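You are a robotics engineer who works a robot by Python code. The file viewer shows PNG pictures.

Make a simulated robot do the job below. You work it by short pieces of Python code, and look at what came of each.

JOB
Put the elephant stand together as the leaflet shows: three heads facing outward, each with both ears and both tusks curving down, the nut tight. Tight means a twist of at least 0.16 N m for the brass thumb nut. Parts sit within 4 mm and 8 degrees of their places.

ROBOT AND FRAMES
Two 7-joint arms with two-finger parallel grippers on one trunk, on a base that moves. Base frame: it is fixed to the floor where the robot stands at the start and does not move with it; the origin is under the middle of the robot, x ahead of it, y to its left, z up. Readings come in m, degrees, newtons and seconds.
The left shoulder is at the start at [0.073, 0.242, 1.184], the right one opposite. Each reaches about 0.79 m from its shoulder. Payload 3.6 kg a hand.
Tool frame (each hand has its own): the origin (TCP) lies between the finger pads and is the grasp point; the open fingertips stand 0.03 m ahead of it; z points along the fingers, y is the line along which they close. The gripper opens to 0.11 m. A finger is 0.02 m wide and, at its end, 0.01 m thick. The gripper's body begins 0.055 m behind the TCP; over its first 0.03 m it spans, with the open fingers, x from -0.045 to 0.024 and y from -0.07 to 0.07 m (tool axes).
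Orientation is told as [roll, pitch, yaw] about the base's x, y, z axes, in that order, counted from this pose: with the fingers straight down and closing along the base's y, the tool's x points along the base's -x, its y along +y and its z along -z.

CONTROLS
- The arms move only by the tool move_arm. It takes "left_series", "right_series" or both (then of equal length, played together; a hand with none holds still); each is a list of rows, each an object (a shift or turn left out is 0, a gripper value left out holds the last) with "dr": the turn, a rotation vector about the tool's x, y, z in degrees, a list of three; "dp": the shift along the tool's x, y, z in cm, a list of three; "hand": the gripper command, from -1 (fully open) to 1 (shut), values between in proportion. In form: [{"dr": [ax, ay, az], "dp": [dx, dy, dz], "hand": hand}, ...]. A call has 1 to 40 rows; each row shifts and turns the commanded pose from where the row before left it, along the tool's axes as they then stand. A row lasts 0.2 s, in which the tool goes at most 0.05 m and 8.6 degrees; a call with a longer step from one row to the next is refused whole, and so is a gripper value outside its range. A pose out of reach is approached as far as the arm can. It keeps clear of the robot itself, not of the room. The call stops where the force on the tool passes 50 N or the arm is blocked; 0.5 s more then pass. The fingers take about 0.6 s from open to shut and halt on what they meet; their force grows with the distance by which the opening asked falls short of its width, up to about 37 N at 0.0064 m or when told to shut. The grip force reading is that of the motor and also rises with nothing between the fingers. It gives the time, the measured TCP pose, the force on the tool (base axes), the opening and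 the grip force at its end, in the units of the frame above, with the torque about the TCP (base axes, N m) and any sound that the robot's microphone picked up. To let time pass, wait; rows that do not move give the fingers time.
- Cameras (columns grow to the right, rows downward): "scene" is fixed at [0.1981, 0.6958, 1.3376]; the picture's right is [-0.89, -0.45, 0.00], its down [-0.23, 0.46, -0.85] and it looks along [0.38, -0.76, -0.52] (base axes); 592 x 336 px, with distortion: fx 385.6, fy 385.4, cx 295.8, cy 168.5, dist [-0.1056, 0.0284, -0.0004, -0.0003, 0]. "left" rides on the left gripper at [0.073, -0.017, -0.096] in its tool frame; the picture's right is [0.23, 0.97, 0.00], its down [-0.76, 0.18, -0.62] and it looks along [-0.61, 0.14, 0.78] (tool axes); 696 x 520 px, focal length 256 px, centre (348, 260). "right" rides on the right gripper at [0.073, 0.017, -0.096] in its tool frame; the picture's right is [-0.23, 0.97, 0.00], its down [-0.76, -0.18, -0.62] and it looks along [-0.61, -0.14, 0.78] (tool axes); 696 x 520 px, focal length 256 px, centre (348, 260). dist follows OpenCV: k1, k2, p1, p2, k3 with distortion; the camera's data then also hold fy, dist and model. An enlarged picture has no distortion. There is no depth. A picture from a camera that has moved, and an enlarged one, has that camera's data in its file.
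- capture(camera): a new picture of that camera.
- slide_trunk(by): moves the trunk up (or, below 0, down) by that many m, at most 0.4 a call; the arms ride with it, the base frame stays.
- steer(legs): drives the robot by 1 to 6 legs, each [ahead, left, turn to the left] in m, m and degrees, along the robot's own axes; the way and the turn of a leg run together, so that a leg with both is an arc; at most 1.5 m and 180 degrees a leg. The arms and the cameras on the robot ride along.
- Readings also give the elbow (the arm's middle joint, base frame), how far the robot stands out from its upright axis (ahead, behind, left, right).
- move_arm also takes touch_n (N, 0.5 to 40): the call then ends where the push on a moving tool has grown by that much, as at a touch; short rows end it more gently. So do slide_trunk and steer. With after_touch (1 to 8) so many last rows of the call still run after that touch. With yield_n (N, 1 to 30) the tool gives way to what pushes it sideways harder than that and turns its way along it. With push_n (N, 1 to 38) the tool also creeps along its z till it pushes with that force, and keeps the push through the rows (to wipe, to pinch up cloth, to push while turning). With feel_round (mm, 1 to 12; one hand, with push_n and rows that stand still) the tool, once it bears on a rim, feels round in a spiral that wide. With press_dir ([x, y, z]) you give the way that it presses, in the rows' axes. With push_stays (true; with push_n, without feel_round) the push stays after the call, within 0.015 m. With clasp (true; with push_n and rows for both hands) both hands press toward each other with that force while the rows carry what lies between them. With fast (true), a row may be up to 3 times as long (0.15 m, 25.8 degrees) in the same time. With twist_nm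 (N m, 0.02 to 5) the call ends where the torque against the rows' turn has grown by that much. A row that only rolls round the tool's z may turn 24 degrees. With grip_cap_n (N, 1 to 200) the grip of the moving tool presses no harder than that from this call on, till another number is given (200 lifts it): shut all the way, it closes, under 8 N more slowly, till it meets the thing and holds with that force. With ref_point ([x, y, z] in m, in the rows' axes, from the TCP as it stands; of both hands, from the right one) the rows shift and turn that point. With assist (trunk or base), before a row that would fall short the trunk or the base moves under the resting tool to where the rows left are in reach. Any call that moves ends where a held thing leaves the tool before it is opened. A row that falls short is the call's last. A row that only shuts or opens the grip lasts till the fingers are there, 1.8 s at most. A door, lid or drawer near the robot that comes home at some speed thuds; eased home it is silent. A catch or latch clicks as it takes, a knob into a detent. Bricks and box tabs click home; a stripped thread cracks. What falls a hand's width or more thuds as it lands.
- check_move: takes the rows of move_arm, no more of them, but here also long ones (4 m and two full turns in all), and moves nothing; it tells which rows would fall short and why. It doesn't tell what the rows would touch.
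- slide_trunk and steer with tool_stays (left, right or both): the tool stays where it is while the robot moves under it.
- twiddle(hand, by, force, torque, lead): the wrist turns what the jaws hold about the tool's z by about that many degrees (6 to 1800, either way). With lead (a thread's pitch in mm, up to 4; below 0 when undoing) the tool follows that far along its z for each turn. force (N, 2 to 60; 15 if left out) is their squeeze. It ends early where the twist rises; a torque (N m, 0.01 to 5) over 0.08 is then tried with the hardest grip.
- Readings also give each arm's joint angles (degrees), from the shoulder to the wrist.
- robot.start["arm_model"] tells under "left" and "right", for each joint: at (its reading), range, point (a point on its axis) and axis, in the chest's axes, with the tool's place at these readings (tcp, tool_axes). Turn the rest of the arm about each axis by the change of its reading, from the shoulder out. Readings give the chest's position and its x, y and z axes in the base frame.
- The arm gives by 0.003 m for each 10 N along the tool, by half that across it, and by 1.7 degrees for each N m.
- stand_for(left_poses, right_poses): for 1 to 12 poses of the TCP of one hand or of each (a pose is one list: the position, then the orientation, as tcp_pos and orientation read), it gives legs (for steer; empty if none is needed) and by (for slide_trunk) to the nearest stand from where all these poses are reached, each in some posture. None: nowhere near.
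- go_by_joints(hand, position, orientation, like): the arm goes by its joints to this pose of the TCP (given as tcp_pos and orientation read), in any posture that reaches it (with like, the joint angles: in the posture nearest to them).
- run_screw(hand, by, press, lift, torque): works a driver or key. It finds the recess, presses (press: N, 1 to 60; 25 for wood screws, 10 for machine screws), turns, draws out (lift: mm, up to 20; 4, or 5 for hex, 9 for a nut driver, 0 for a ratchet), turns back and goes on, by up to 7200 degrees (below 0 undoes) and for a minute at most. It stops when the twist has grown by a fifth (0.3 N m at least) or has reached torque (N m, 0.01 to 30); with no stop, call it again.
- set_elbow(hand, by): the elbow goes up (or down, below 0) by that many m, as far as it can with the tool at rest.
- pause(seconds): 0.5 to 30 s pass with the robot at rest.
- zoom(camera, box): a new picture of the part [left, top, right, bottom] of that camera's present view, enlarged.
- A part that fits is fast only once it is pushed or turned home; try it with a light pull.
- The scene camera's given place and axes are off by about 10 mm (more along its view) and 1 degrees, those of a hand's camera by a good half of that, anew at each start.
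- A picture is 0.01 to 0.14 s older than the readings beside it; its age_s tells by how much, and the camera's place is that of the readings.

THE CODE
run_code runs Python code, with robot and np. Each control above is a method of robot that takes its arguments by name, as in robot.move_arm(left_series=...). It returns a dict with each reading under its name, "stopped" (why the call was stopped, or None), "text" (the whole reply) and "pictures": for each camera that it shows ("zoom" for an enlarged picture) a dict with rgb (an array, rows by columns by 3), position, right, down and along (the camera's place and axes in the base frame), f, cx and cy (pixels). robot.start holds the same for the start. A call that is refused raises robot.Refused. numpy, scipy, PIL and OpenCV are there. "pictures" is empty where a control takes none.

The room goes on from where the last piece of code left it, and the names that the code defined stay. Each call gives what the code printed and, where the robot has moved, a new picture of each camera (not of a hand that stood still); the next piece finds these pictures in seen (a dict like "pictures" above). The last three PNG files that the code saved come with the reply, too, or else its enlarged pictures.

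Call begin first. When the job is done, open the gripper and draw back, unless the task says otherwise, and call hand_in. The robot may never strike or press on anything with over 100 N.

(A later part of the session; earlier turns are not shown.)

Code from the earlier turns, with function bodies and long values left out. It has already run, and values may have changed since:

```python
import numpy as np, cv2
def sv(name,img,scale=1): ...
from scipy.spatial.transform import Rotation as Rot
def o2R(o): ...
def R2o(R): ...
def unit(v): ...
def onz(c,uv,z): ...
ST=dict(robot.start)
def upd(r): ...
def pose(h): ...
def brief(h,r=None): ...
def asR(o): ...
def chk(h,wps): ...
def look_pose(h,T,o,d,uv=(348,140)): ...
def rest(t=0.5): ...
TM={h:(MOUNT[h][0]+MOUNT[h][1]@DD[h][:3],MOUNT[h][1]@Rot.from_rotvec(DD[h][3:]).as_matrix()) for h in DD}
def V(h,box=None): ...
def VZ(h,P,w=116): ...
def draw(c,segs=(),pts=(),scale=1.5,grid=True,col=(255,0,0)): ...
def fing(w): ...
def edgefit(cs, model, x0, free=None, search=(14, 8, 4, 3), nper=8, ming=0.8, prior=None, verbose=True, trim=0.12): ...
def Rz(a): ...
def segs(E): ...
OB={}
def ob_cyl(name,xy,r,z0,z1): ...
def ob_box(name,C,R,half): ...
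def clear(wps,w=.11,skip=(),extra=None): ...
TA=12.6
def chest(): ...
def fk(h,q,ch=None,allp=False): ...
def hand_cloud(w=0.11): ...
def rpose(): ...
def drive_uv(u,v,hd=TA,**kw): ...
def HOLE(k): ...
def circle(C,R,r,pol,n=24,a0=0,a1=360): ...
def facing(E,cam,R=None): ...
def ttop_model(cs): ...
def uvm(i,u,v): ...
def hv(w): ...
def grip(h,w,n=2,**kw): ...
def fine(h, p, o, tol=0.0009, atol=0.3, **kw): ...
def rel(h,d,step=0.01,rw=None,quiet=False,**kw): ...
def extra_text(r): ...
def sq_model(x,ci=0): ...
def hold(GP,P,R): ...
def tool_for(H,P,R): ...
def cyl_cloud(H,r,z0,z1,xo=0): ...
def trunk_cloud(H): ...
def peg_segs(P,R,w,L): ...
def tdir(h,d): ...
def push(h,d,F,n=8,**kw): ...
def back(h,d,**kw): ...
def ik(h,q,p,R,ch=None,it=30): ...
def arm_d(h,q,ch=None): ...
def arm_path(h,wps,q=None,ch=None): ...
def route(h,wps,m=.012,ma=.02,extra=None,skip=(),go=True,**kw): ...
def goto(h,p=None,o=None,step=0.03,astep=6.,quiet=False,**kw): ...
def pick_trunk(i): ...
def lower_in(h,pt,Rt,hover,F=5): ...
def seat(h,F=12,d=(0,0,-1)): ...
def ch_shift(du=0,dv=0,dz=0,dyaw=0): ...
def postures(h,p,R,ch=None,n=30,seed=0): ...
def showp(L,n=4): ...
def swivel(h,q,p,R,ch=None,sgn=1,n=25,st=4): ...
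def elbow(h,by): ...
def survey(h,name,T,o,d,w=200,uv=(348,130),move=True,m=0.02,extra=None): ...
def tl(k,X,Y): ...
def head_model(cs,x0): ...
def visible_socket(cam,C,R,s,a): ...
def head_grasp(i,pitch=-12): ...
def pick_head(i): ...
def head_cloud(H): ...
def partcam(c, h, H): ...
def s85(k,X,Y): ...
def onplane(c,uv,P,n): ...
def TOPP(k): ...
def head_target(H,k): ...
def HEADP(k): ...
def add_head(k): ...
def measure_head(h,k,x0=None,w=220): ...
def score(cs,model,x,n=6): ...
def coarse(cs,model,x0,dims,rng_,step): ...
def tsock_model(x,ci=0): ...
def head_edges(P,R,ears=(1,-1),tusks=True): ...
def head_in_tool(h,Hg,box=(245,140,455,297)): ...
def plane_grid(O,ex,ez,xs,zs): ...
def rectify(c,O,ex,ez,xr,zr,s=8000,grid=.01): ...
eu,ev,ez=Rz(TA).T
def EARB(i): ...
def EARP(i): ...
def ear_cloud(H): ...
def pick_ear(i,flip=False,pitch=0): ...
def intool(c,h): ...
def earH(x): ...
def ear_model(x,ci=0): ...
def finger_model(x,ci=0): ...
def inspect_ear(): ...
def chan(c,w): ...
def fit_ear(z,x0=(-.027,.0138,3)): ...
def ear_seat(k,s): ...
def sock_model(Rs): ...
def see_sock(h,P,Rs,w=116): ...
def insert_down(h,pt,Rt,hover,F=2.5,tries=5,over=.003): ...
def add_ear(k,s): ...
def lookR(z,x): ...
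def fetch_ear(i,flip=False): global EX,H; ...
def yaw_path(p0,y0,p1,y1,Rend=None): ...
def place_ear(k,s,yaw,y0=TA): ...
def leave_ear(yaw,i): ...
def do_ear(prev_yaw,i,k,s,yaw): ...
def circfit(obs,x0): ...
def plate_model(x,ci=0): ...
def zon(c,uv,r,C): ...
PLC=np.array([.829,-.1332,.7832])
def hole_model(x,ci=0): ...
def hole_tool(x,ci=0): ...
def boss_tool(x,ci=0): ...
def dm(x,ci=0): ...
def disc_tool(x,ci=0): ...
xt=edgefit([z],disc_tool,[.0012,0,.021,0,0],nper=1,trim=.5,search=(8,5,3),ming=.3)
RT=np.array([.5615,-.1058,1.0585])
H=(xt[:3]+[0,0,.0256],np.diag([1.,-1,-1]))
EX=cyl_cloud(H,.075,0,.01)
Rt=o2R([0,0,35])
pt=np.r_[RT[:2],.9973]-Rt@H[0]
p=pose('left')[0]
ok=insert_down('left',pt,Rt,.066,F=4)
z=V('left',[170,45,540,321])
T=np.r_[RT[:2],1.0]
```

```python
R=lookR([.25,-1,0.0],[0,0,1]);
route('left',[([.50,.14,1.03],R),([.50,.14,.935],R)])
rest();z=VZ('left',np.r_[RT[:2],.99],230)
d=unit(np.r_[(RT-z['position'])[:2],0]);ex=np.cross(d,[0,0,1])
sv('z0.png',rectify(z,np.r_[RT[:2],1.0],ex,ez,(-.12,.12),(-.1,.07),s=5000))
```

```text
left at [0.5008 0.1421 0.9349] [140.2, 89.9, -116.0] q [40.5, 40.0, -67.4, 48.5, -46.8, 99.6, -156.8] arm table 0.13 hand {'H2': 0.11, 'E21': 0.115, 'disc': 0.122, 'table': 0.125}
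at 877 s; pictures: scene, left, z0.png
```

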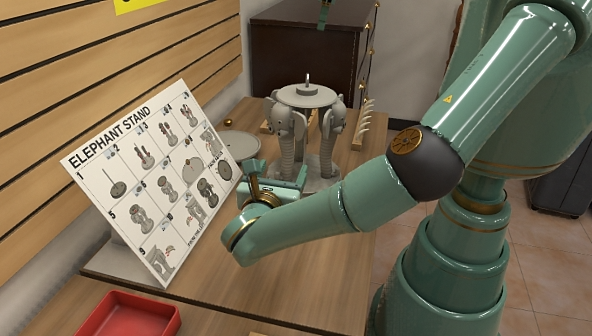

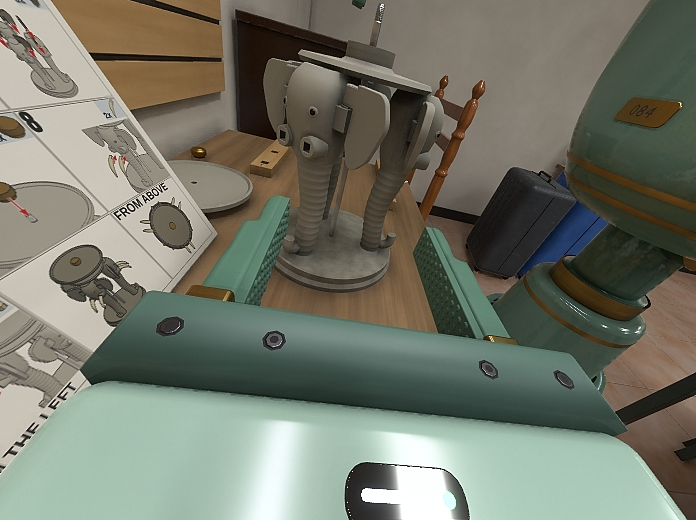

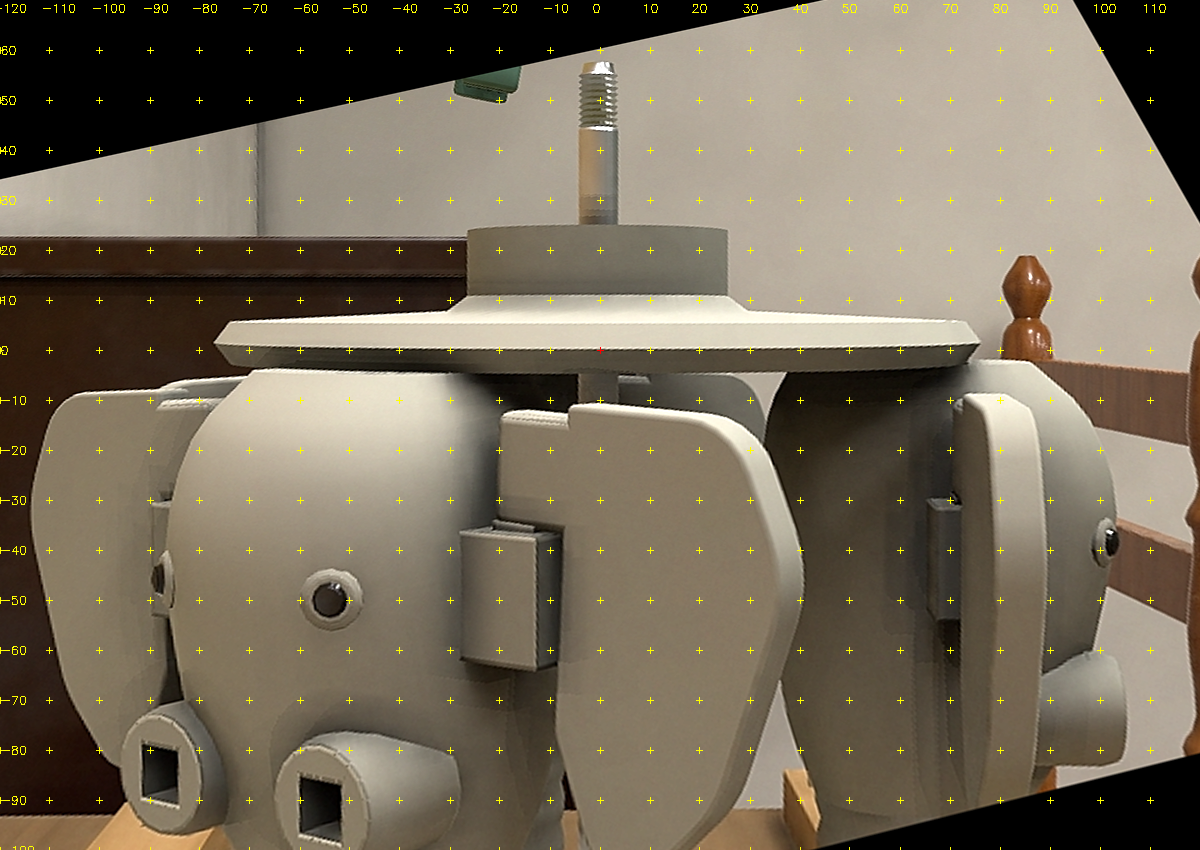

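```python
def UV(u,v,z): return Rz(TA)@[u,v,z]
T=np.r_[PLC[:2],.77];Cc=UV(.42,.06,.795);dh=unit(np.r_[(T-Cc)[:2],0])
route('left',[([.49,.15,1.02],R)])
for tilt in(45,55):
  for sx in(0,.5,1):
    zt=dh*np.sin(np.radians(tilt))-ez*np.cos(np.radians(tilt));Rl=lookR(zt,-ez+sx*np.cross(dh,ez));pl=Cc-Rl@TM['left'][0]
    print(tilt,sx,pl,R2o(Rl));route('left',[([.48,.17,1.0],[0,-20,20]),(pl+[0,0,.1],Rl),(pl,Rl)],go=False)
```

```text
left at [0.4901 0.1488 1.0214] [27.7, 89.8, 131.9] q [41.0, 54.7, -64.8, 73.8, -39.2, 86.1, -142.4] arm spindle 0.208 hand {'E21': 0.117, 'table': 0.125, 'H2': 0.126, 'E0-1': 0.134}
45 0 [0.5073 0.1011 0.7774] [ -0.     -45.     -33.2509]
{'table': -0.011, 'base': 0.062, 'E21': 0.07, 'E0-1': 0.09} ({'table': 0.107, 'E21': 0.171, 'E0-1': 0.177}, array([  40.,   42.,  -90.,   78., -162.,    7., -146.]), np.float64(0.0001)) every row is in reach
45 0.5 [0.5136 0.1423 0.7601] [-30.     -35.2644  11.7491]
{'table': -0.03, 'base': 0.097, 'E21': 0.103, 'H2': 0.11} ({'table': 0.089, 'E21': 0.194, 'E0-1': 0.202}, array([  47.,   41., -101.,   68., -137.,   -6., -123.]), np.float64(0.0001)) every row is in reach
45 1 [0.5076 0.1613 0.7446] [-39.2315 -24.0948  30.184 ]
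{'table': -0.03, 'E21': 0.113, 'base': 0.116, 'H2': 0.127} ({'table': 0.074, 'E21': 0.202, 'E0-1': 0.211}, array([  51.,   38., -114.,   62., -120.,  -16., -108.]), np.float64(0.0001)) every row is in reach
55 0 [0.5084 0.1004 0.7984] [  0.     -55.     -33.2509]
{'table': 0.007, 'base': 0.06, 'E21': 0.06, 'E0-1': 0.081} ({'table': 0.102, 'E21': 0.19, 'E0-1': 0.192}, array([  31.,   44.,  -78.,   79., -141.,   -3., -170.]), np.float64(0.0088)) left hand would fall short: row 9, 10, 11 (row 9: joint 5 at its end (1 is at the shoulder); short by 0.021 m and 11.0 degrees; another posture of the arm reaches the last pose; with assist the robot looks for a place from which the rows are in reach)
55 0.5 [0.5174 0.1359 0.7814] [-36.6517 -44.3623  13.5299]
{'table': -0.023, 'base': 0.09, 'E21': 0.093, 'H2': 0.095} ({'table': 0.085, 'E21': 0.203, 'E0-1': 0.209}, array([  34.,   43.,  -81.,   69., -162.,  -12., -110.]), np.float64(0.0002)) every row is in reach
55 1 [0.5151 0.154  0.7644] [-47.8505 -31.271   31.5828]
{'table': -0.03, 'base': 0.108, 'E21': 0.11, 'H2': 0.117} ({'table': 0.068, 'spindle': 0.208, 'E21': 0.209}, array([  40.,   41.,  -93.,   61., -141.,  -21., -101.]), np.float64(0.0001)) every row is in reach
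at 878 s; pictures: scene, left
```

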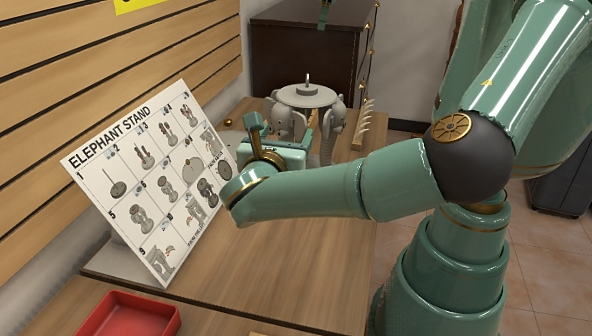

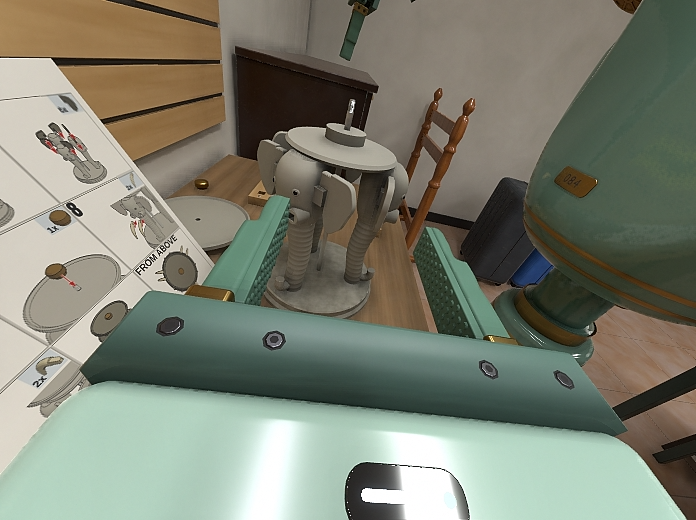

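```python
cands=[]
for uv in((.42,.06),(.46,.02),(.47,.05),(.38,.11)):
  for tilt in(50,55,60):
    Cc=UV(*uv,.8);dh=unit(np.r_[(T-Cc)[:2],0])
    zt=dh*np.sin(np.radians(tilt))-ez*np.cos(np.radians(tilt));Rl=lookR(zt,-ez);pl=Cc-Rl@TM['left'][0]
    pl[2]+=.016-clear([(pl,Rl)],.075)['table']
    w=[([.48,.17,1.0],[0,-20,20]),(pl+[0,0,.1],Rl),(pl,Rl)]
    t=chk('left',w);print(uv,tilt,'camz',round((pl+Rl@TM['left'][0])[2],3),clear(w,.075),t[:60]);cands.append(w)
```

```text
(0.42, 0.06) 50 camz 0.81 {'table': 0.016, 'E21': 0.059, 'base': 0.061, 'E0-1': 0.08} left hand would fall short: row 9 (row 9: joint 5 at its end
(0.42, 0.06) 55 camz 0.804 {'table': 0.016, 'E21': 0.055, 'base': 0.061, 'E0-1': 0.079} left hand would fall short: row 9, 10, 11 (row 9: joint 5 at
(0.42, 0.06) 60 camz 0.805 {'table': 0.016, 'E21': 0.05, 'base': 0.065, 'E0-1': 0.078} left hand would fall short: row 9, 10, 11, 12 (row 9: joint 
(0.46, 0.02) 50 camz 0.81 {'table': 0.016, 'base': 0.021, 'E21': 0.033, 'H2': 0.036} every row is in reach
(0.46, 0.02) 55 camz 0.804 {'table': 0.016, 'base': 0.023, 'H2': 0.031, 'E21': 0.032} left hand would fall short: row 9, 10, 11 (row 9: joint 5 at
(0.46, 0.02) 60 camz 0.805 {'table': 0.016, 'H2': 0.026, 'base': 0.028, 'E21': 0.03} left hand would fall short: row 9, 10, 11, 12 (row 9: joint 
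(0.47, 0.05) 50 camz 0.81 {'table': 0.016, 'base': 0.046, 'H2': 0.053, 'E21': 0.055} every row is in reach
(0.47, 0.05) 55 camz 0.804 {'table': 0.016, 'base': 0.047, 'H2': 0.049, 'E21': 0.054} every row is in reach
(0.47, 0.05) 60 camz 0.805 {'table': 0.016, 'H2': 0.046, 'base': 0.051, 'E21': 0.052} every row is in reach
(0.38, 0.11) 50 camz 0.81 {'table': 0.016, 'E21': 0.107, 'base': 0.117, 'E0-1': 0.121} every row is in reach
(0.38, 0.11) 55 camz 0.804 {'table': 0.016, 'E21': 0.105, 'base': 0.117, 'E0-1': 0.119} left hand would fall short: row 9 (row 9: joint 5 at its end
(0.38, 0.11) 60 camz 0.805 {'table': 0.016, 'E21': 0.105, 'E0-1': 0.117, 'base': 0.119} left hand would fall short: row 9, 10 (row 9: joint 5 at its
at 878 s; pictures: scene
```

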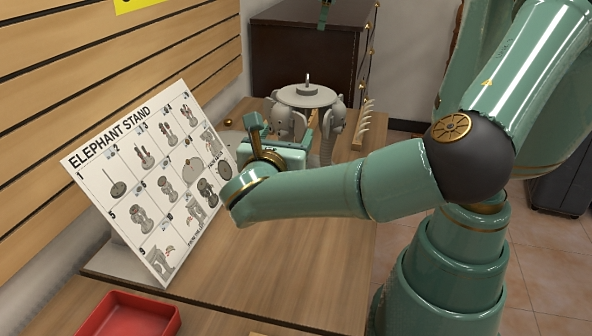

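```python
w=cands[7]
route('left',w[:2]);r=goto('left',*w[2],step=.01,touch_n=4)
rest();z=VZ('left',T,116);d=unit(np.r_[(PLC-z['position'])[:2],0]);ex=np.cross(d,[0,0,1]);print(z['position'])
sv('z0.png',rectify(z,np.r_[PLC[:2],.7616],ex,ez,(-.11,.12),(-.02,.045),s=6000,grid=.01))
route('left',[(w[1][0]+[-.01,.02,0],w[1][1]),([.48,.2,1.05],[0,-20,20]),([.47,.22,1.15],[0,-15,30])])
```

```text
left at [0.5561 0.0934 0.9072] [-0.6, -54.9, -36.2] q [57.0, 50.5, -96.4, 93.6, -156.0, 5.6, -143.2] arm E21 0.166 hand {'H2': 0.049, 'E21': 0.054, 'T2': 0.069, 'S2': 0.077}
left p [0.5547 0.0969 0.8082] o [0.0, -55.0, -36.7] F [-0.7, 0.0, 0.5] T [0.02, -0.02, -0.01] w 0.0749 g 0.1 stop: None
[0.4471 0.1523 0.8057]
left at [0.4693 0.2183 1.1486] [-0.3, -14.8, 30.2] q [87.4, 66.6, -79.0, 121.6, -139.2, 111.1, -144.2] arm shelf 0.272 hand {'table': 0.017, 'base': 0.049, 'E21': 0.07, 'H2': 0.07}
at 893 s; pictures: scene, left, z0.png
```

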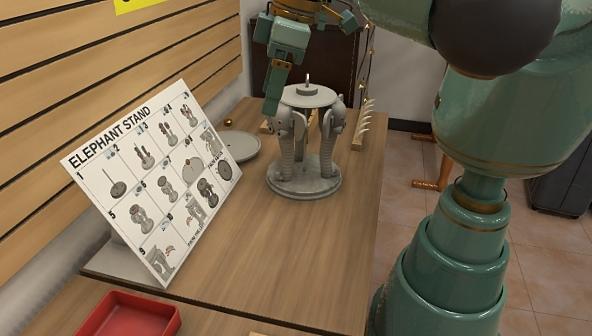

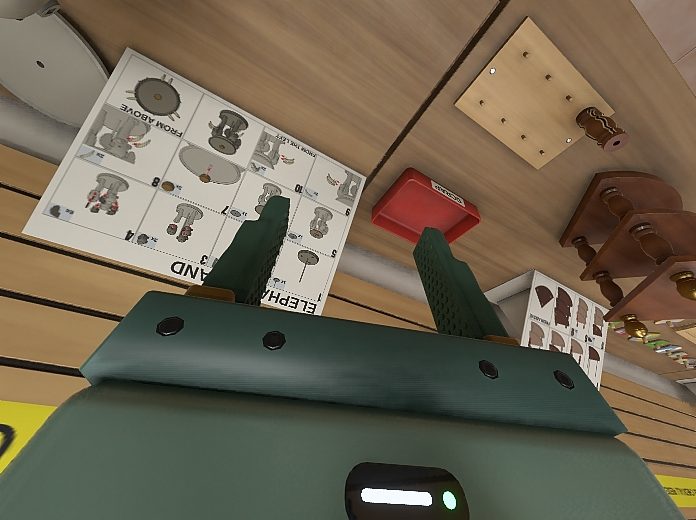

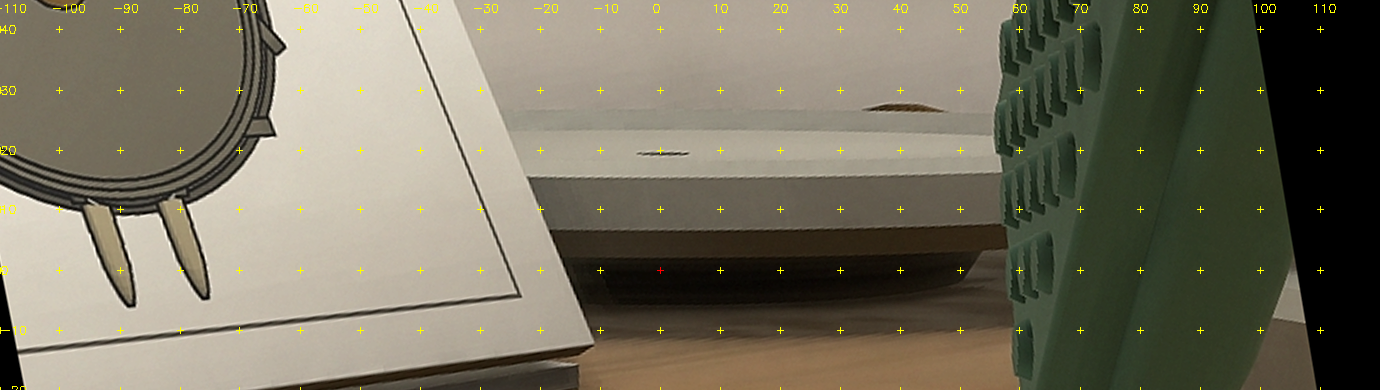

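```python
r=upd(robot.slide_trunk(by=-0.12));print(r['stopped'],ST['chest position'],pose('left')[0],pose('right')[0])
drive_uv(0.10,-0.2)
TZ=.7616
def plateR(psi,th):
    f=Rz(TA+psi)@[1,0,0];t=np.radians(th);z=f*np.cos(t)-ez*np.sin(t);x=np.cross(f,ez);return np.stack([x,np.cross(z,x),z],1),f
def scoop_pose(psi,th,w,r,h):
    # pad's tip edge at radius r; outer tip corner h above the table
    R,f=plateR(psi,th);tip=np.r_[PLC[:2],0]-f*r+ez*(TZ+h+.01*np.cos(np.radians(th)));return tip-R@[0,w/2,.03],R
print(ST['right_joint angles'])
for psi in(20,30,40):
    p0,R=scoop_pose(psi,22,.11,.108,.06);p1,_=scoop_pose(psi,22,.11,.088,.001)
    R2,f=plateR(psi,68);p2=np.r_[PLC[:2],.955]-f*.02
    print(psi,p1,R2o(R));route('right',[([.66,-.38,1.02],plateR(psi,75)[0]),(p0,R),(p1,R),(p1+[0,0,.015],R),(p2,R2)],go=False,skip=['plate','table'])
    print('   ',clear([(p0,R),(p1,R)],.11,skip=['plate']),arm_path('right',[([.66,-.38,1.02],plateR(psi,75)[0]),(p0,R),(p1,R)]))
```

```text
None [0.1692, -0.1649, 1.1899] [0.472  0.2195 1.0299] [ 0.6589 -0.4189  1.0017]
robot 0.1395 -0.1749 12.4 uv [ 0.098  -0.2011] None [0.513, 0.319, 0.593, 0.59]
[99.0, 69.5, -90.7, 110.8, 114.6, -98.2, 64.0]
20 [ 0.7488 -0.1845  0.8341] [-68.    0.  122.6]
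{'H1': 0.012, 'ears': 0.015, 'T1': 0.031, 'S1': 0.036} ({'H1': 0.018, 'ears': 0.038, 'S1': 0.041}, array([ 92.,  20., -90.,  65.,  98., -77., -41.]), np.float64(0.0002)) every row is in reach
    {'table': 0.003, 'H1': 0.014, 'ears': 0.015, 'T1': 0.032} ({'H1': 0.029, 'ears': 0.038, 'E1-1': 0.043}, array([ 47.,  38., -72.,  93., -10., -38.,  -0.]), np.float64(0.0002))
30 [ 0.7589 -0.1976  0.8341] [-68.    0.  132.6]
{'ears': 0.015, 'trunks': 0.046, 'H1': 0.046, 'tusks': 0.059} ({'ears': 0.032, 'tusks': 0.046, 'H1': 0.056}, array([ 95.,  21., -97.,  63., 106., -71., -57.]), np.float64(0.0002)) every row is in reach
    {'table': 0.003, 'ears': 0.015, 'trunks': 0.046, 'H1': 0.048} ({'ears': 0.032, 'tusks': 0.046, 'H1': 0.07}, array([ 43.,  39., -62.,  88.,   6., -18., -34.]), np.float64(0.0002))
40 [ 0.7712 -0.2088  0.8341] [-68.    0.  142.6]
{'ears': 0.018, 'trunks': 0.022, 'H1': 0.075, 'tusks': 0.084} ({'ears': 0.031, 'tusks': 0.072, 'H1': 0.091}, array([ 93.,  21., -92.,  60., 109., -73., -71.]), np.float64(0.0002)) every row is in reach
    {'table': 0.003, 'ears': 0.018, 'trunks': 0.022, 'H1': 0.075} ({'ears': 0.031, 'tusks': 0.072, 'table': 0.1}, array([ 56.,  43., -79.,  81.,  52.,   0., -80.]), np.float64(0.0002))
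at 897 s; pictures: scene, right, left
```

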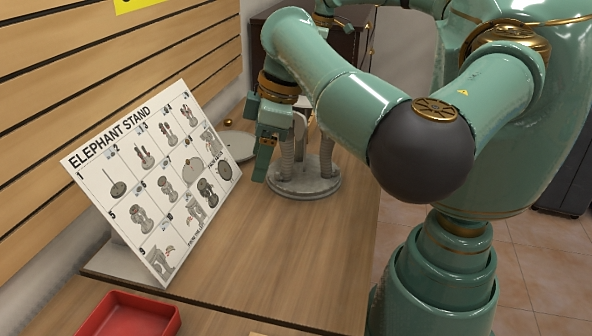

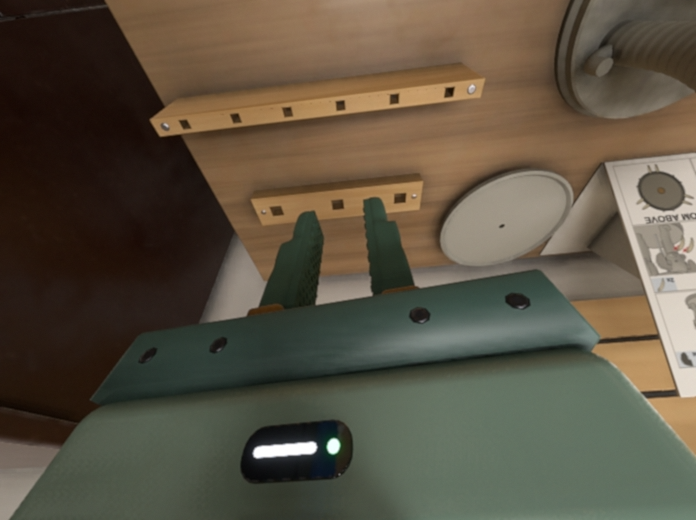

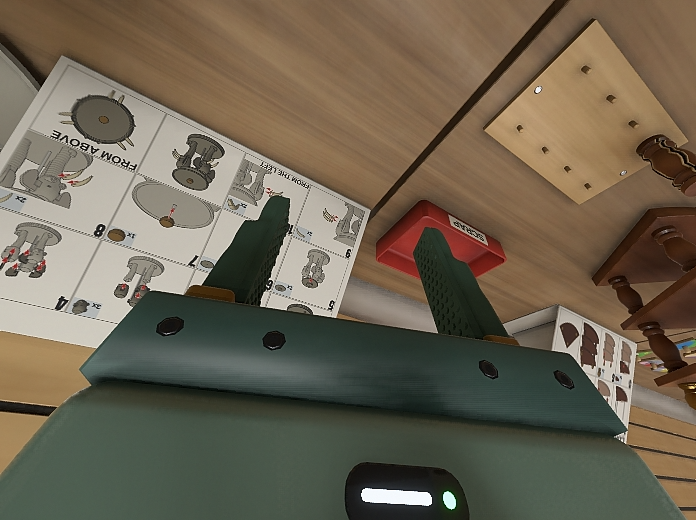

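```python
def trace(h,wps,q,ch):
    qs=[];p0,Ra=fk(h,q,ch);best={}
    for p1,o in wps:
        p1=np.array(p1,float);Rb=asR(o);rv=Rot.from_matrix(Ra.T@Rb).as_rotvec();n=int(max(np.linalg.norm(p1-p0)/.03,np.linalg.norm(rv)/.1))+1
        for s in np.linspace(0,1,n+1)[1:]:
            q,e=ik(h,q,p0+s*(p1-p0),Ra@Rot.from_rotvec(rv*s).as_matrix(),ch);qs.append(np.r_[q,e*1000])
            for k,v in arm_d(h,q,ch).items(): best[k]=min(best.get(k,9),v)
        p0,Ra=p1,Rb
    return np.array(qs),{k:round(v,3) for k,v in sorted(best.items(),key=lambda a:a[1])[:2]}
for dv in(-.12,0,.1):
  for psi in(25,35):
    ch=ch_shift(dv=dv);q0=ik('right',ST['right_joint angles'],np.array([.66,-.38,1.02]),o2R([0,-10,20]),ch)[0]
    p0,R=scoop_pose(psi,25,.11,.108,.06);p1,_=scoop_pose(psi,25,.11,.088,.001);R2,f=plateR(psi,68);p2=np.r_[PLC[:2],.955]-f*.02
    w=[([.70,-.33,1.02],plateR(psi,75)[0]),(p0,R),(p1,R),(p2,R2)]
    qs,b=trace('right',w,q0,ch);j=np.argmin(abs(qs[:,5]));print(dv,psi,b,'min|j6|',qs[j].round(0),'maxerr',qs[:,7].max().round(1),'last',qs[-1].round(0))
```

```text
-0.12 25 {'H1': 0.037, 'ears': 0.041} min|j6| [ 52.  22. -76.  85.  -0. -43.  -9.   0.] maxerr 0.1 last [ 88.   0. -80.  47.  91. -83. -44.   0.]
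-0.12 35 {'ears': 0.041, 'tusks': 0.051} min|j6| [ 48.  24. -65.  82.  16. -27. -43.   0.] maxerr 0.1 last [ 87.   1. -78.  46.  94. -82. -58.   0.]
0 25 {'H1': 0.037, 'ears': 0.041} min|j6| [ 45.  38. -65.  91.   5. -30. -23.   0.] maxerr 0.2 last [ 90.  20. -87.  64.  98. -78. -48.   0.]
0 35 {'ears': 0.041, 'tusks': 0.062} min|j6| [ 47.  40. -65.  85.  35. -14. -62.   0.] maxerr 0.1 last [ 89.  21. -84.  61. 102. -78. -62.   0.]
0.1 25 {'H1': 0.037, 'ears': 0.041} min|j6| [ 42.  49. -61.  89.  14. -15. -36.   0.] maxerr 0.1 last [  98.   32. -101.   67.  108.  -68.  -61.    0.]
0.1 35 {'ears': 0.041, 'tusks': 0.066} min|j6| [  58.   58.  -77.   89.  100.   -5. -120.    0.] maxerr 0.1 last [ 89.  32. -83.  64. 106. -78. -73.   0.]
at 897 s; pictures: none, as the robot has not moved
```

```python
route('left',[([.50,.22,1.17],[0,-20,30])])
route('right',[([.68,-.38,1.06],[0,-10,20])])
drive_uv(0.10,-0.32)
grip('right',.11)
PSI=30;TH=25
p0,Rs0=scoop_pose(PSI,TH,.11,.112,.05);p1,_=scoop_pose(PSI,TH,.11,.112,.012)
T=np.r_[PLC[:2],.8]+[-.04,-.03,0]
for o in([-20,-25,10],[-25,-20,20],[-25,-30,30]):
    pl=look_pose('left',T,o,.52,(348,130));print(pl);route('left',[(pl,o)],go=False)
route('right',[([.70,-.33,1.02],plateR(PSI,75)[0]),(p0+[-.0,-.02,.05],plateR(PSI,40)[0]),(p0,Rs0),(p1,Rs0)],go=False)
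```

```text
left at [0.5017 0.2211 1.1705] [0.2, -20.0, 29.9] q [115.2, 64.3, -76.9, 121.2, -137.4, 132.9, -155.7] arm shelf 0.225 hand {'E21': 0.172, 'H2': 0.183, 'E0-1': 0.193, 'disc': 0.195}
right at [ 0.6817 -0.3794  1.0583] [-0.2, -9.8, 19.9] q [106.6, 63.4, -89.6, 109.7, 124.1, -107.5, 73.0] arm cab 0.18 hand {'ears': 0.142, 'H1': 0.162, 'E1-1': 0.179, 'disc': 0.183}
robot 0.1731 -0.2882 12.2 uv [ 0.1061 -0.319 ] None [0.522, 0.32, 0.58, 0.573]
right p [ 0.7092 -0.4961  1.0599] o [-0.2, -9.9, 20.0] F [-0.3, -1.1, 0.5] T [0.02, -0.01, 0.01] w 0.1097 g 0.1 stop: None
[ 0.5769 -0.0636  1.1413]
{'rod': 0.065, 'disc': 0.086, 'boss': 0.087, 'H2': 0.097} ({'rod': 0.223, 'disc': 0.234, 'E21': 0.235}, array([  95.,   48.,  -62.,  126., -127.,  104., -143.]), np.float64(0.0)) every row is in reach
[ 0.5843 -0.0585  1.1442]
{'rod': 0.076, 'disc': 0.086, 'boss': 0.088, 'H2': 0.097} ({'rod': 0.226, 'disc': 0.234, 'E21': 0.235}, array([  93.,   48.,  -60.,  123., -126.,  104., -136.]), np.float64(0.0)) every row is in reach
[ 0.5195 -0.1244  1.1118]
{'rod': 0.033, 'boss': 0.046, 'disc': 0.055, 'H0': 0.066} ({'E0-1': 0.189, 'disc': 0.19, 'E21': 0.192}, array([  92.,   36.,  -64.,  144., -156.,  124., -112.]), np.float64(0.003)) left hand would fall short: row 3 (row 3: joint 4 at its end (1 is at the shoulder); short by 0.01 m and 1.0 degrees; the last pose is in reach with the trunk moved by -0.05 m; with assist the robot looks for a place from which the rows are in reach)
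{'ears': 0.002, 'table': 0.014, 'plate': 0.014, 'H1': 0.048} ({'tusks': 0.051, 'ears': 0.054, 'cab': 0.059}, array([ 45.,  27., -66.,  92.,   7., -38., -26.]), np.float64(0.0001)) every row is in reach
at 902 s; pictures: scene, right, left
```

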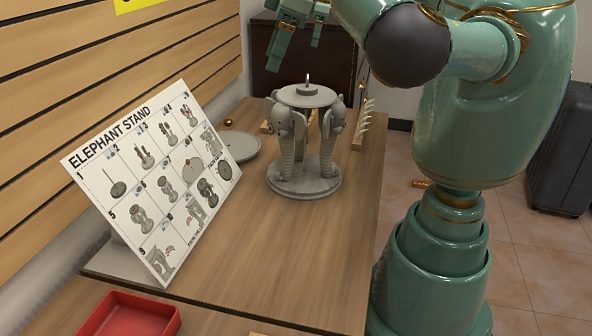

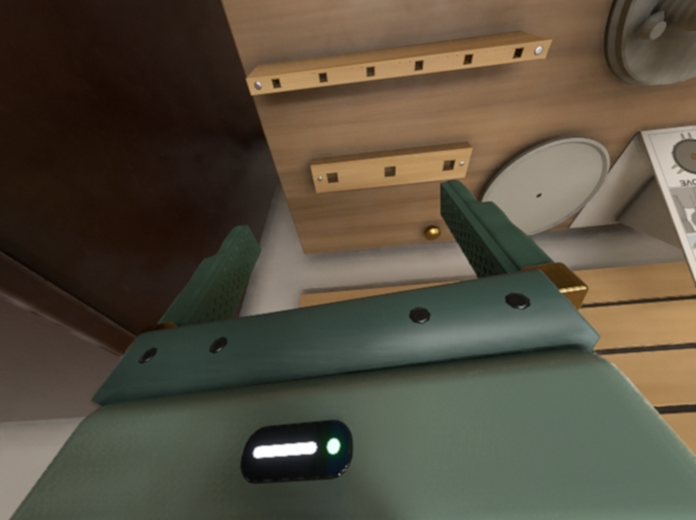

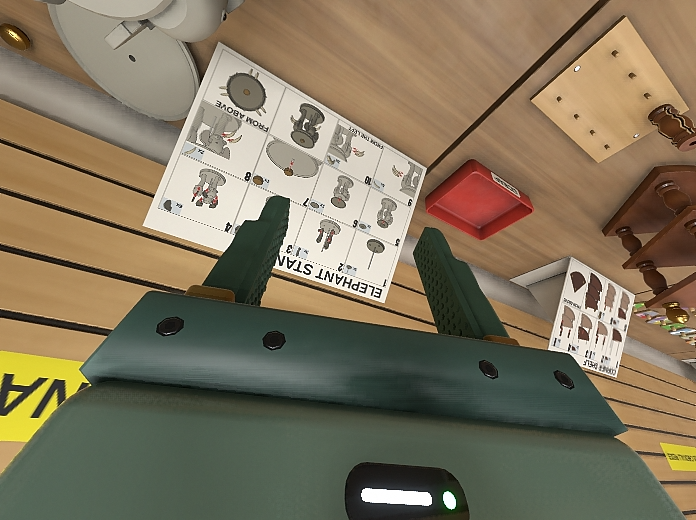

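```python
c=V('right');print([Rz(-TA)@onz(c,uv,.8278) for uv in[(551,39),(547,57),(249,78),(253,96)]],[Rz(-TA)@onz(c,uv,.7825) for uv in[(473,146),(469,178),(311,163)]])
for th in(25,29,33):
  for psi in(15,20,25,35,40,45):
    a,R=scoop_pose(psi,th,.11,.106,.04);b,_=scoop_pose(psi,th,.11,.106,.0);c_,_=scoop_pose(psi,th,.11,.086,.0)
    qs,bb=trace('right',[([.70,-.33,1.02],plateR(psi,75)[0]),(a,R),(b,R),(c_,R)],ST['right_joint angles'],None)
    print(th,psi,clear([(a,R),(b,R),(c_,R)],.11,skip=['plate','table']),bb,'j6',qs[-1,5].round())
```

```text
[array([ 0.5565, -0.425 ,  0.8278]), array([ 0.5708, -0.4221,  0.8278]), array([ 0.5563, -0.7264,  0.8278]), array([ 0.5724, -0.7283,  0.8278])] [array([ 0.6783, -0.4517,  0.7825]), array([ 0.7307, -0.4444,  0.7825]), array([ 0.6766, -0.6895,  0.7825])]
25 15 {'H1': -0.003, 'ears': 0.01, 'E1-1': 0.012, 'T1': 0.012} {'H1': 0.003, 'E1-1': 0.018} j6 -62.0
25 20 {'ears': 0.013, 'H1': 0.014, 'T1': 0.032, 'E1-1': 0.038} {'H1': 0.024, 'E1-1': 0.043} j6 -52.0
25 25 {'ears': 0.008, 'H1': 0.034, 'base': 0.049, 'T1': 0.05} {'ears': 0.04, 'H1': 0.044} j6 -43.0
25 35 {'ears': 0.007, 'trunks': 0.037, 'H1': 0.062, 'tusks': 0.071} {'ears': 0.04, 'tusks': 0.044} j6 -27.0
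25 40 {'ears': 0.015, 'trunks': 0.023, 'H1': 0.075, 'tusks': 0.084} {'ears': 0.04, 'cab': 0.047} j6 -21.0
25 45 {'trunks': 0.011, 'ears': 0.021, 'H1': 0.087, 'tusks': 0.099} {'ears': 0.04, 'cab': 0.046} j6 -17.0
29 15 {'H1': -0.006, 'T1': 0.011, 'E1-1': 0.012, 'S1': 0.014} {'H1': -0.001, 'E1-1': 0.02} j6 -62.0
29 20 {'H1': 0.012, 'ears': 0.015, 'T1': 0.03, 'S1': 0.036} {'H1': 0.02, 'E1-1': 0.043} j6 -53.0
29 25 {'ears': 0.011, 'H1': 0.032, 'T1': 0.049, 'base': 0.052} {'H1': 0.041, 'ears': 0.051} j6 -45.0
29 35 {'ears': 0.01, 'trunks': 0.038, 'H1': 0.062, 'base': 0.077} {'ears': 0.051, 'cab': 0.052} j6 -32.0
29 40 {'ears': 0.02, 'trunks': 0.025, 'H1': 0.075, 'base': 0.089} {'cab': 0.05, 'ears': 0.051} j6 -27.0
29 45 {'trunks': 0.015, 'ears': 0.027, 'H1': 0.087, 'base': 0.102} {'cab': 0.049, 'ears': 0.053} j6 -24.0
33 15 {'H1': -0.007, 'T1': 0.011, 'E1-1': 0.012, 'S1': 0.015} {'H1': -0.003, 'S1': 0.019} j6 -62.0
33 20 {'H1': 0.012, 'ears': 0.017, 'T1': 0.029, 'S1': 0.036} {'H1': 0.017, 'T1': 0.04} j6 -55.0
33 25 {'ears': 0.015, 'H1': 0.032, 'T1': 0.048, 'base': 0.055} {'H1': 0.038, 'T1': 0.06} j6 -48.0
33 35 {'ears': 0.014, 'trunks': 0.04, 'H1': 0.062, 'base': 0.079} {'cab': 0.056, 'ears': 0.062} j6 -36.0
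33 40 {'ears': 0.023, 'trunks': 0.028, 'H1': 0.075, 'base': 0.091} {'cab': 0.054, 'ears': 0.062} j6 -32.0
33 45 {'trunks': 0.019, 'ears': 0.034, 'H1': 0.087, 'E11': 0.102} {'cab': 0.053, 'ears': 0.065} j6 -30.0
at 902 s; pictures: none, as the robot has not moved
```

```python
ob_box('trunks',UV(.704,-.568,.772),Rz(TA),[.028,.124,.011]);ob_box('ears',UV(.563,-.575,.795),Rz(TA),[.009,.154,.034])
PSI=39;TH=29
route('left',[([0.5843,-0.0385,1.16],[-25,-20,20])])
a,Rs0=scoop_pose(PSI,TH,.11,.108,.05);b,_=scoop_pose(PSI,TH,.11,.108,.015)
route('right',[([.71,-.33,1.02],plateR(PSI,75)[0])])
route('right',[(a+[0,-.02,.06],plateR(PSI,45)[0])])
route('right',[(a,Rs0)],skip=['plate'])
route('right',[(b,Rs0)],skip=['plate','table'],step=.01)
fine('right',b,Rs0)
z=V('right',[300,120,540,300]);sv('z0.png',draw(z,segs(circle(PLC,np.eye(3),.098,0,90))))
```

```text
left at [ 0.586  -0.0381  1.1616] [-24.7, -19.9, 20.1] q [96.3, 50.3, -59.9, 120.4, -122.5, 104.8, -139.3] arm rod 0.249 hand {'rod': 0.093, 'disc': 0.104, 'boss': 0.112, 'H2': 0.113}
right at [ 0.7085 -0.3292  1.0185] [-14.9, 0.2, 141.7] q [88.6, 40.4, -74.6, 104.2, 112.1, -105.1, -34.3] arm cab 0.086 hand {'cab': 0.133, 'H1': 0.139, 'ears': 0.145, 'disc': 0.159}
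right at [ 0.7637 -0.2378  0.9409] [-44.9, -0.2, 141.8] q [65.8, 32.7, -65.8, 97.5, 66.4, -65.0, -50.8] arm cab 0.072 hand {'H1': 0.085, 'trunks': 0.096, 'ears': 0.097, 'plate': 0.105}
right at [ 0.762  -0.2173  0.8844] [-61.2, -0.1, 141.5] q [50.9, 30.0, -62.4, 92.9, 38.4, -37.6, -55.3] arm tusks 0.085 hand {'ears': 0.042, 'table': 0.052, 'trunks': 0.052, 'H1': 0.072}
right at [ 0.7629 -0.218   0.8495] [-61.3, -0.1, 141.5] q [48.5, 28.4, -63.3, 87.7, 34.8, -31.6, -57.6] arm ears 0.067 hand {'ears': 0.016, 'trunks': 0.03, 'H1': 0.072, 'S1': 0.093}
fine err mm [ 1.3043  0.2651 -0.3527] deg [0.21 0.18 0.05]
at 913 s; pictures: scene, right, left, z0.png
```

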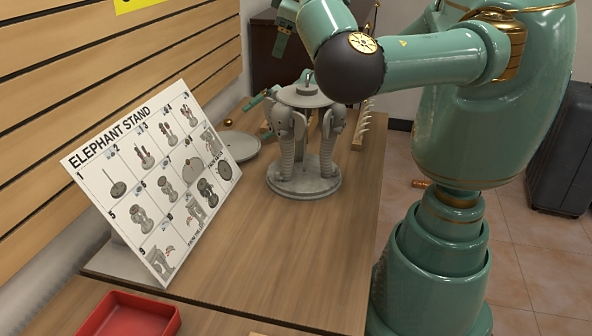

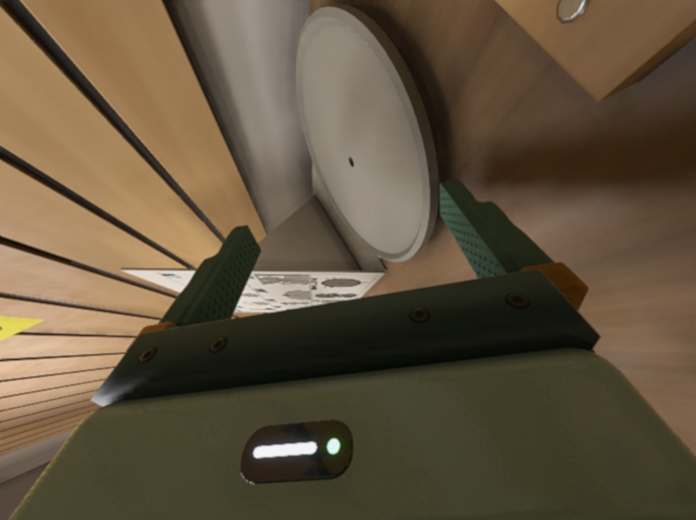

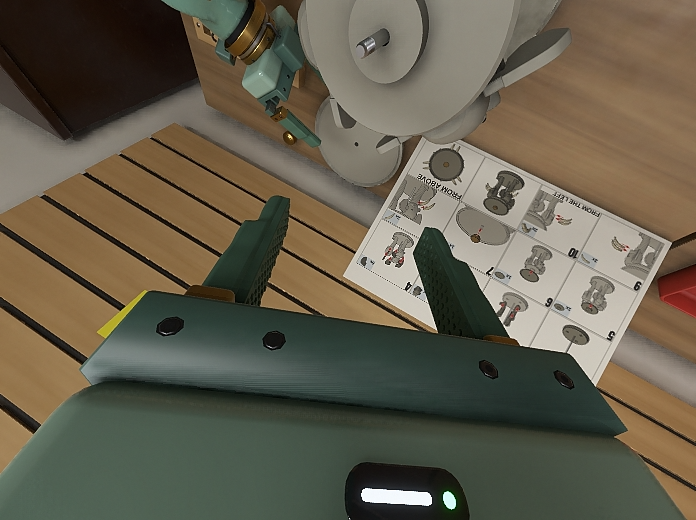

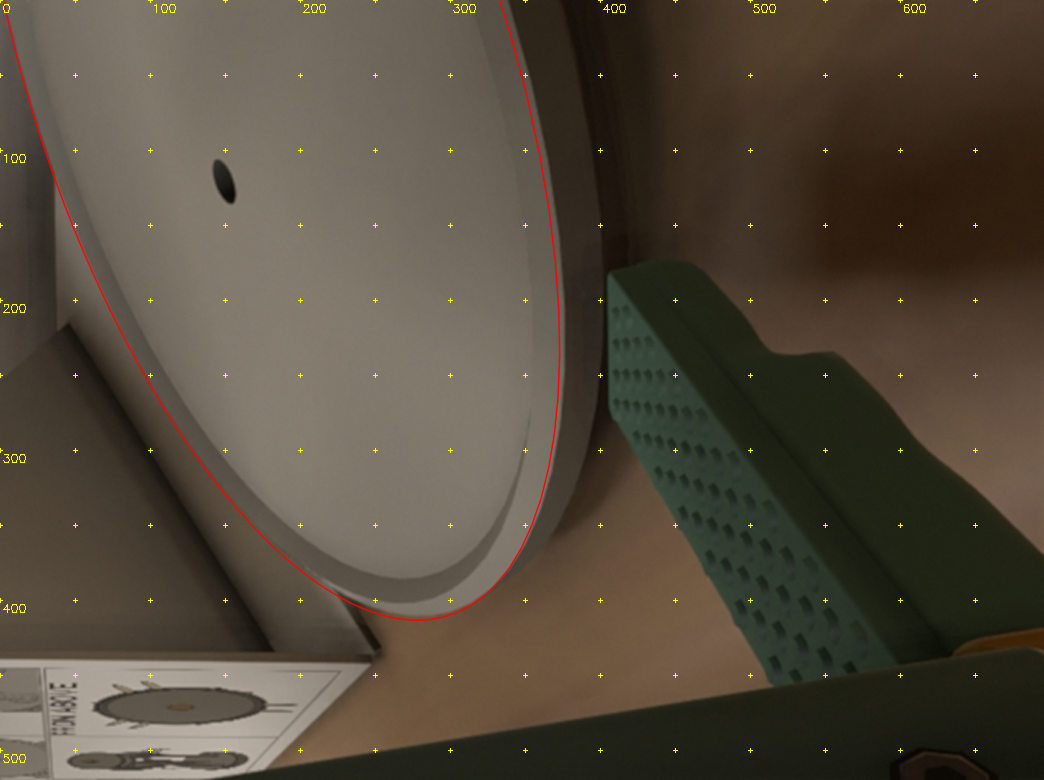

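```python
fS=plateR(PSI,TH)[1]
def tipinfo():
    p,R=V('right')['tcp'];w=ST['right_gripper_width'];t=p+R@[0,w/2,.03];return t
r=rel('right',[0,0,-.02],step=.001,touch_n=2.5);rest(1);brief('right')
t=tipinfo();print('tip height',(t[2]-TZ)*1000,'r',(PLC-t)[:2]@fS[:2],'lateral',np.cross(fS,t-PLC)[2])
def plate_edges(P,R,arc=(0,360)):
    return circle(P,R,.0979,-1,60,*arc)+circle(P+R@[0,0,-.0024],R,.0043,1,10)
def plate_fit(cs,P,R,free=(0,1,2,3,4),search=(10,6,3),arc=(0,360)):
    def RR(x): return R@Rot.from_rotvec(np.radians([x[3],x[4],0])).as_matrix()
    x=edgefit(cs,lambda x,ci:plate_edges(x[:3],RR(x),arc),np.r_[P,0,0],free=list(free),nper=1,trim=.5,search=search,ming=.5);return x[:3],RR(x)
PB=[240,0,560,270]
def see_plate(P,R,**kw):
    z=V('right',PB);P2,R2=plate_fit([z],P,R,**kw);return P2,R2,draw(z,segs(plate_edges(P2,R2)),scale=1,grid=False)
Pa,Ra_,im=see_plate(PLC,Rz(TA+PSI),free=(0,1));print('plate',Pa)
r=rel('right',fS*((Pa-t)[:2]@fS[:2]-.092),step=.002,touch_n=6);rest(1)
Pb,_,im=see_plate(Pa,Ra_,free=(0,1));t=tipinfo();print('plate moved',(Pb-Pa)*1000,'tip h',(t[2]-TZ)*1000,'r',(Pb-t)[:2]@fS[:2])
z=V('right',[380,140,520,245]);sv('z0.png',np.hstack([im,z['rgb']]))
```

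```text
right p [ 0.7633 -0.2172  0.8315] o [-60.6, -0.1, 141.7] F [-0.5, -0.2, 1.9] T [-0.03, 0.07, -0.01] w 0.1093 g 0.1 stop: stopped in row 18 (right hand): the force on the tool changed by as much as was asked; the commanded pose now lies on the row's line, as far along as the tool got
right p [ 0.7633 -0.2172  0.8314] o [-60.6, -0.1, 141.7] F [-0.2, 1.2, 2.6] T [-0.01, 0.04, -0.03] w 0.1094 g 0.0 stop: None
tip height 7.349119747695587 r 0.10699009675013918 lateral -0.0006914452349040881
edgefit n 58 med 0.5 p90 1.58
plate [ 0.8278 -0.1346  0.7832]
right p [ 0.7651 -0.213   0.8316] o [-60.8, -0.3, 141.8] F [0.1, 1.8, 1.2] T [0.04, 0.02, -0.02] w 0.1094 g 0.0 stop: stopped in row 5 (right hand): the force on the tool changed by as much as was asked; the commanded pose now lies on the row's line, as far along as the tool got
edgefit n 58 med 0.7 p90 1.56
plate moved [-0.8904 -0.7773  0.    ] tip h 7.48088424661264 r 0.09972536236804781
at 921 s; pictures: scene, right, z0.png
```

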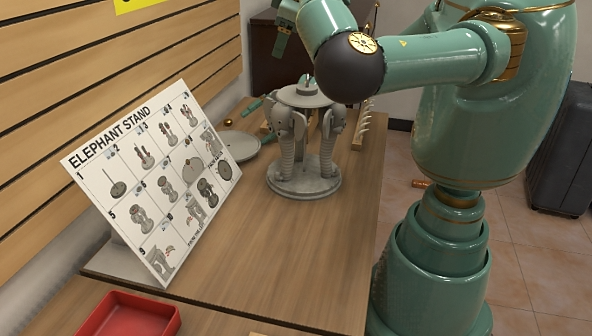

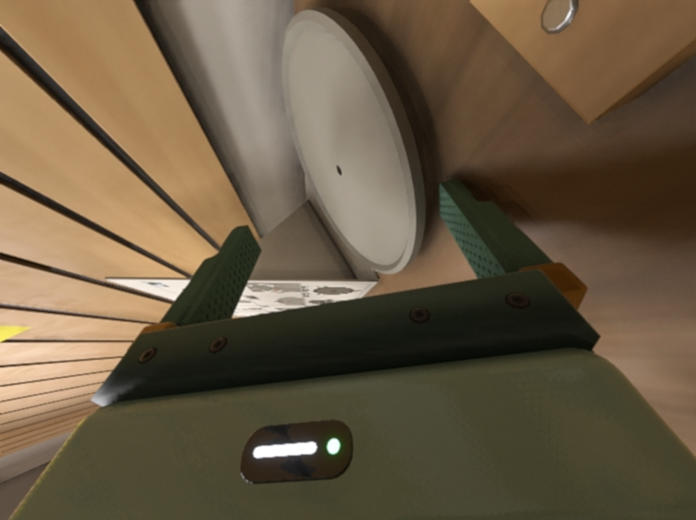

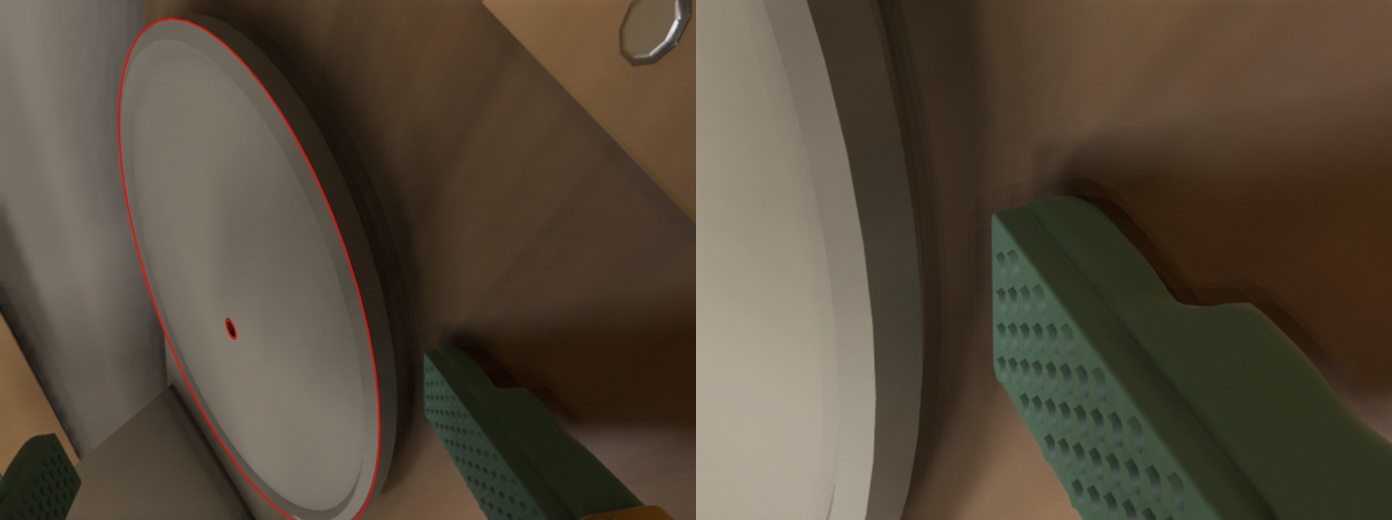

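```python
rel('right',[0,0,.0009],quiet=True);rest(1);brief('right')
ims=[]
for d in(.006,.004,.003,.002):
    r=rel('right',fS*d,step=.002,touch_n=7,quiet=True);rest(1)
    Pb,_,im=see_plate(Pb,Ra_,free=(0,1));t=tipinfo();print(bool(r['stopped']),ST['right_wrist_force'],'plate moved',(Pb-PLC)*1000,'tip h',round((t[2]-TZ)*1000,1),'r',round((Pb-t)[:2]@fS[:2]*1000,1))
    ims.append(V('right',[380,140,520,245])['rgb'][:,100:500])
sv('z0.png',np.hstack(ims))
```

```text
right p [ 0.7642 -0.2142  0.8316] o [-60.7, -0.1, 141.8] F [-0.5, 0.6, 0.4] T [-0.02, -0.04, -0.04] w 0.1095 g 0.1 stop: None
edgefit n 57 med 0.5 p90 1.02
False [0.0, -0.3, -0.7] plate moved [-1.9169 -2.4027  0.    ] tip h 8.1 r 95.0
edgefit n 37 med 2.0 p90 2.54
False [-0.3, -0.4, -1.6] plate moved [-0.2816 -2.8514  0.    ] tip h 9.1 r 90.4
edgefit n 41 med 1.71 p90 2.51
False [-0.5, -0.3, -2.1] plate moved [-0.5076 -3.4092  0.    ] tip h 8.2 r 87.5
edgefit n 40 med 1.83 p90 2.52
False [-0.5, -0.3, -2.4] plate moved [ 0.7204 -1.1552  0.    ] tip h 8.1 r 87.3
at 930 s; pictures: scene, right, z0.png
```

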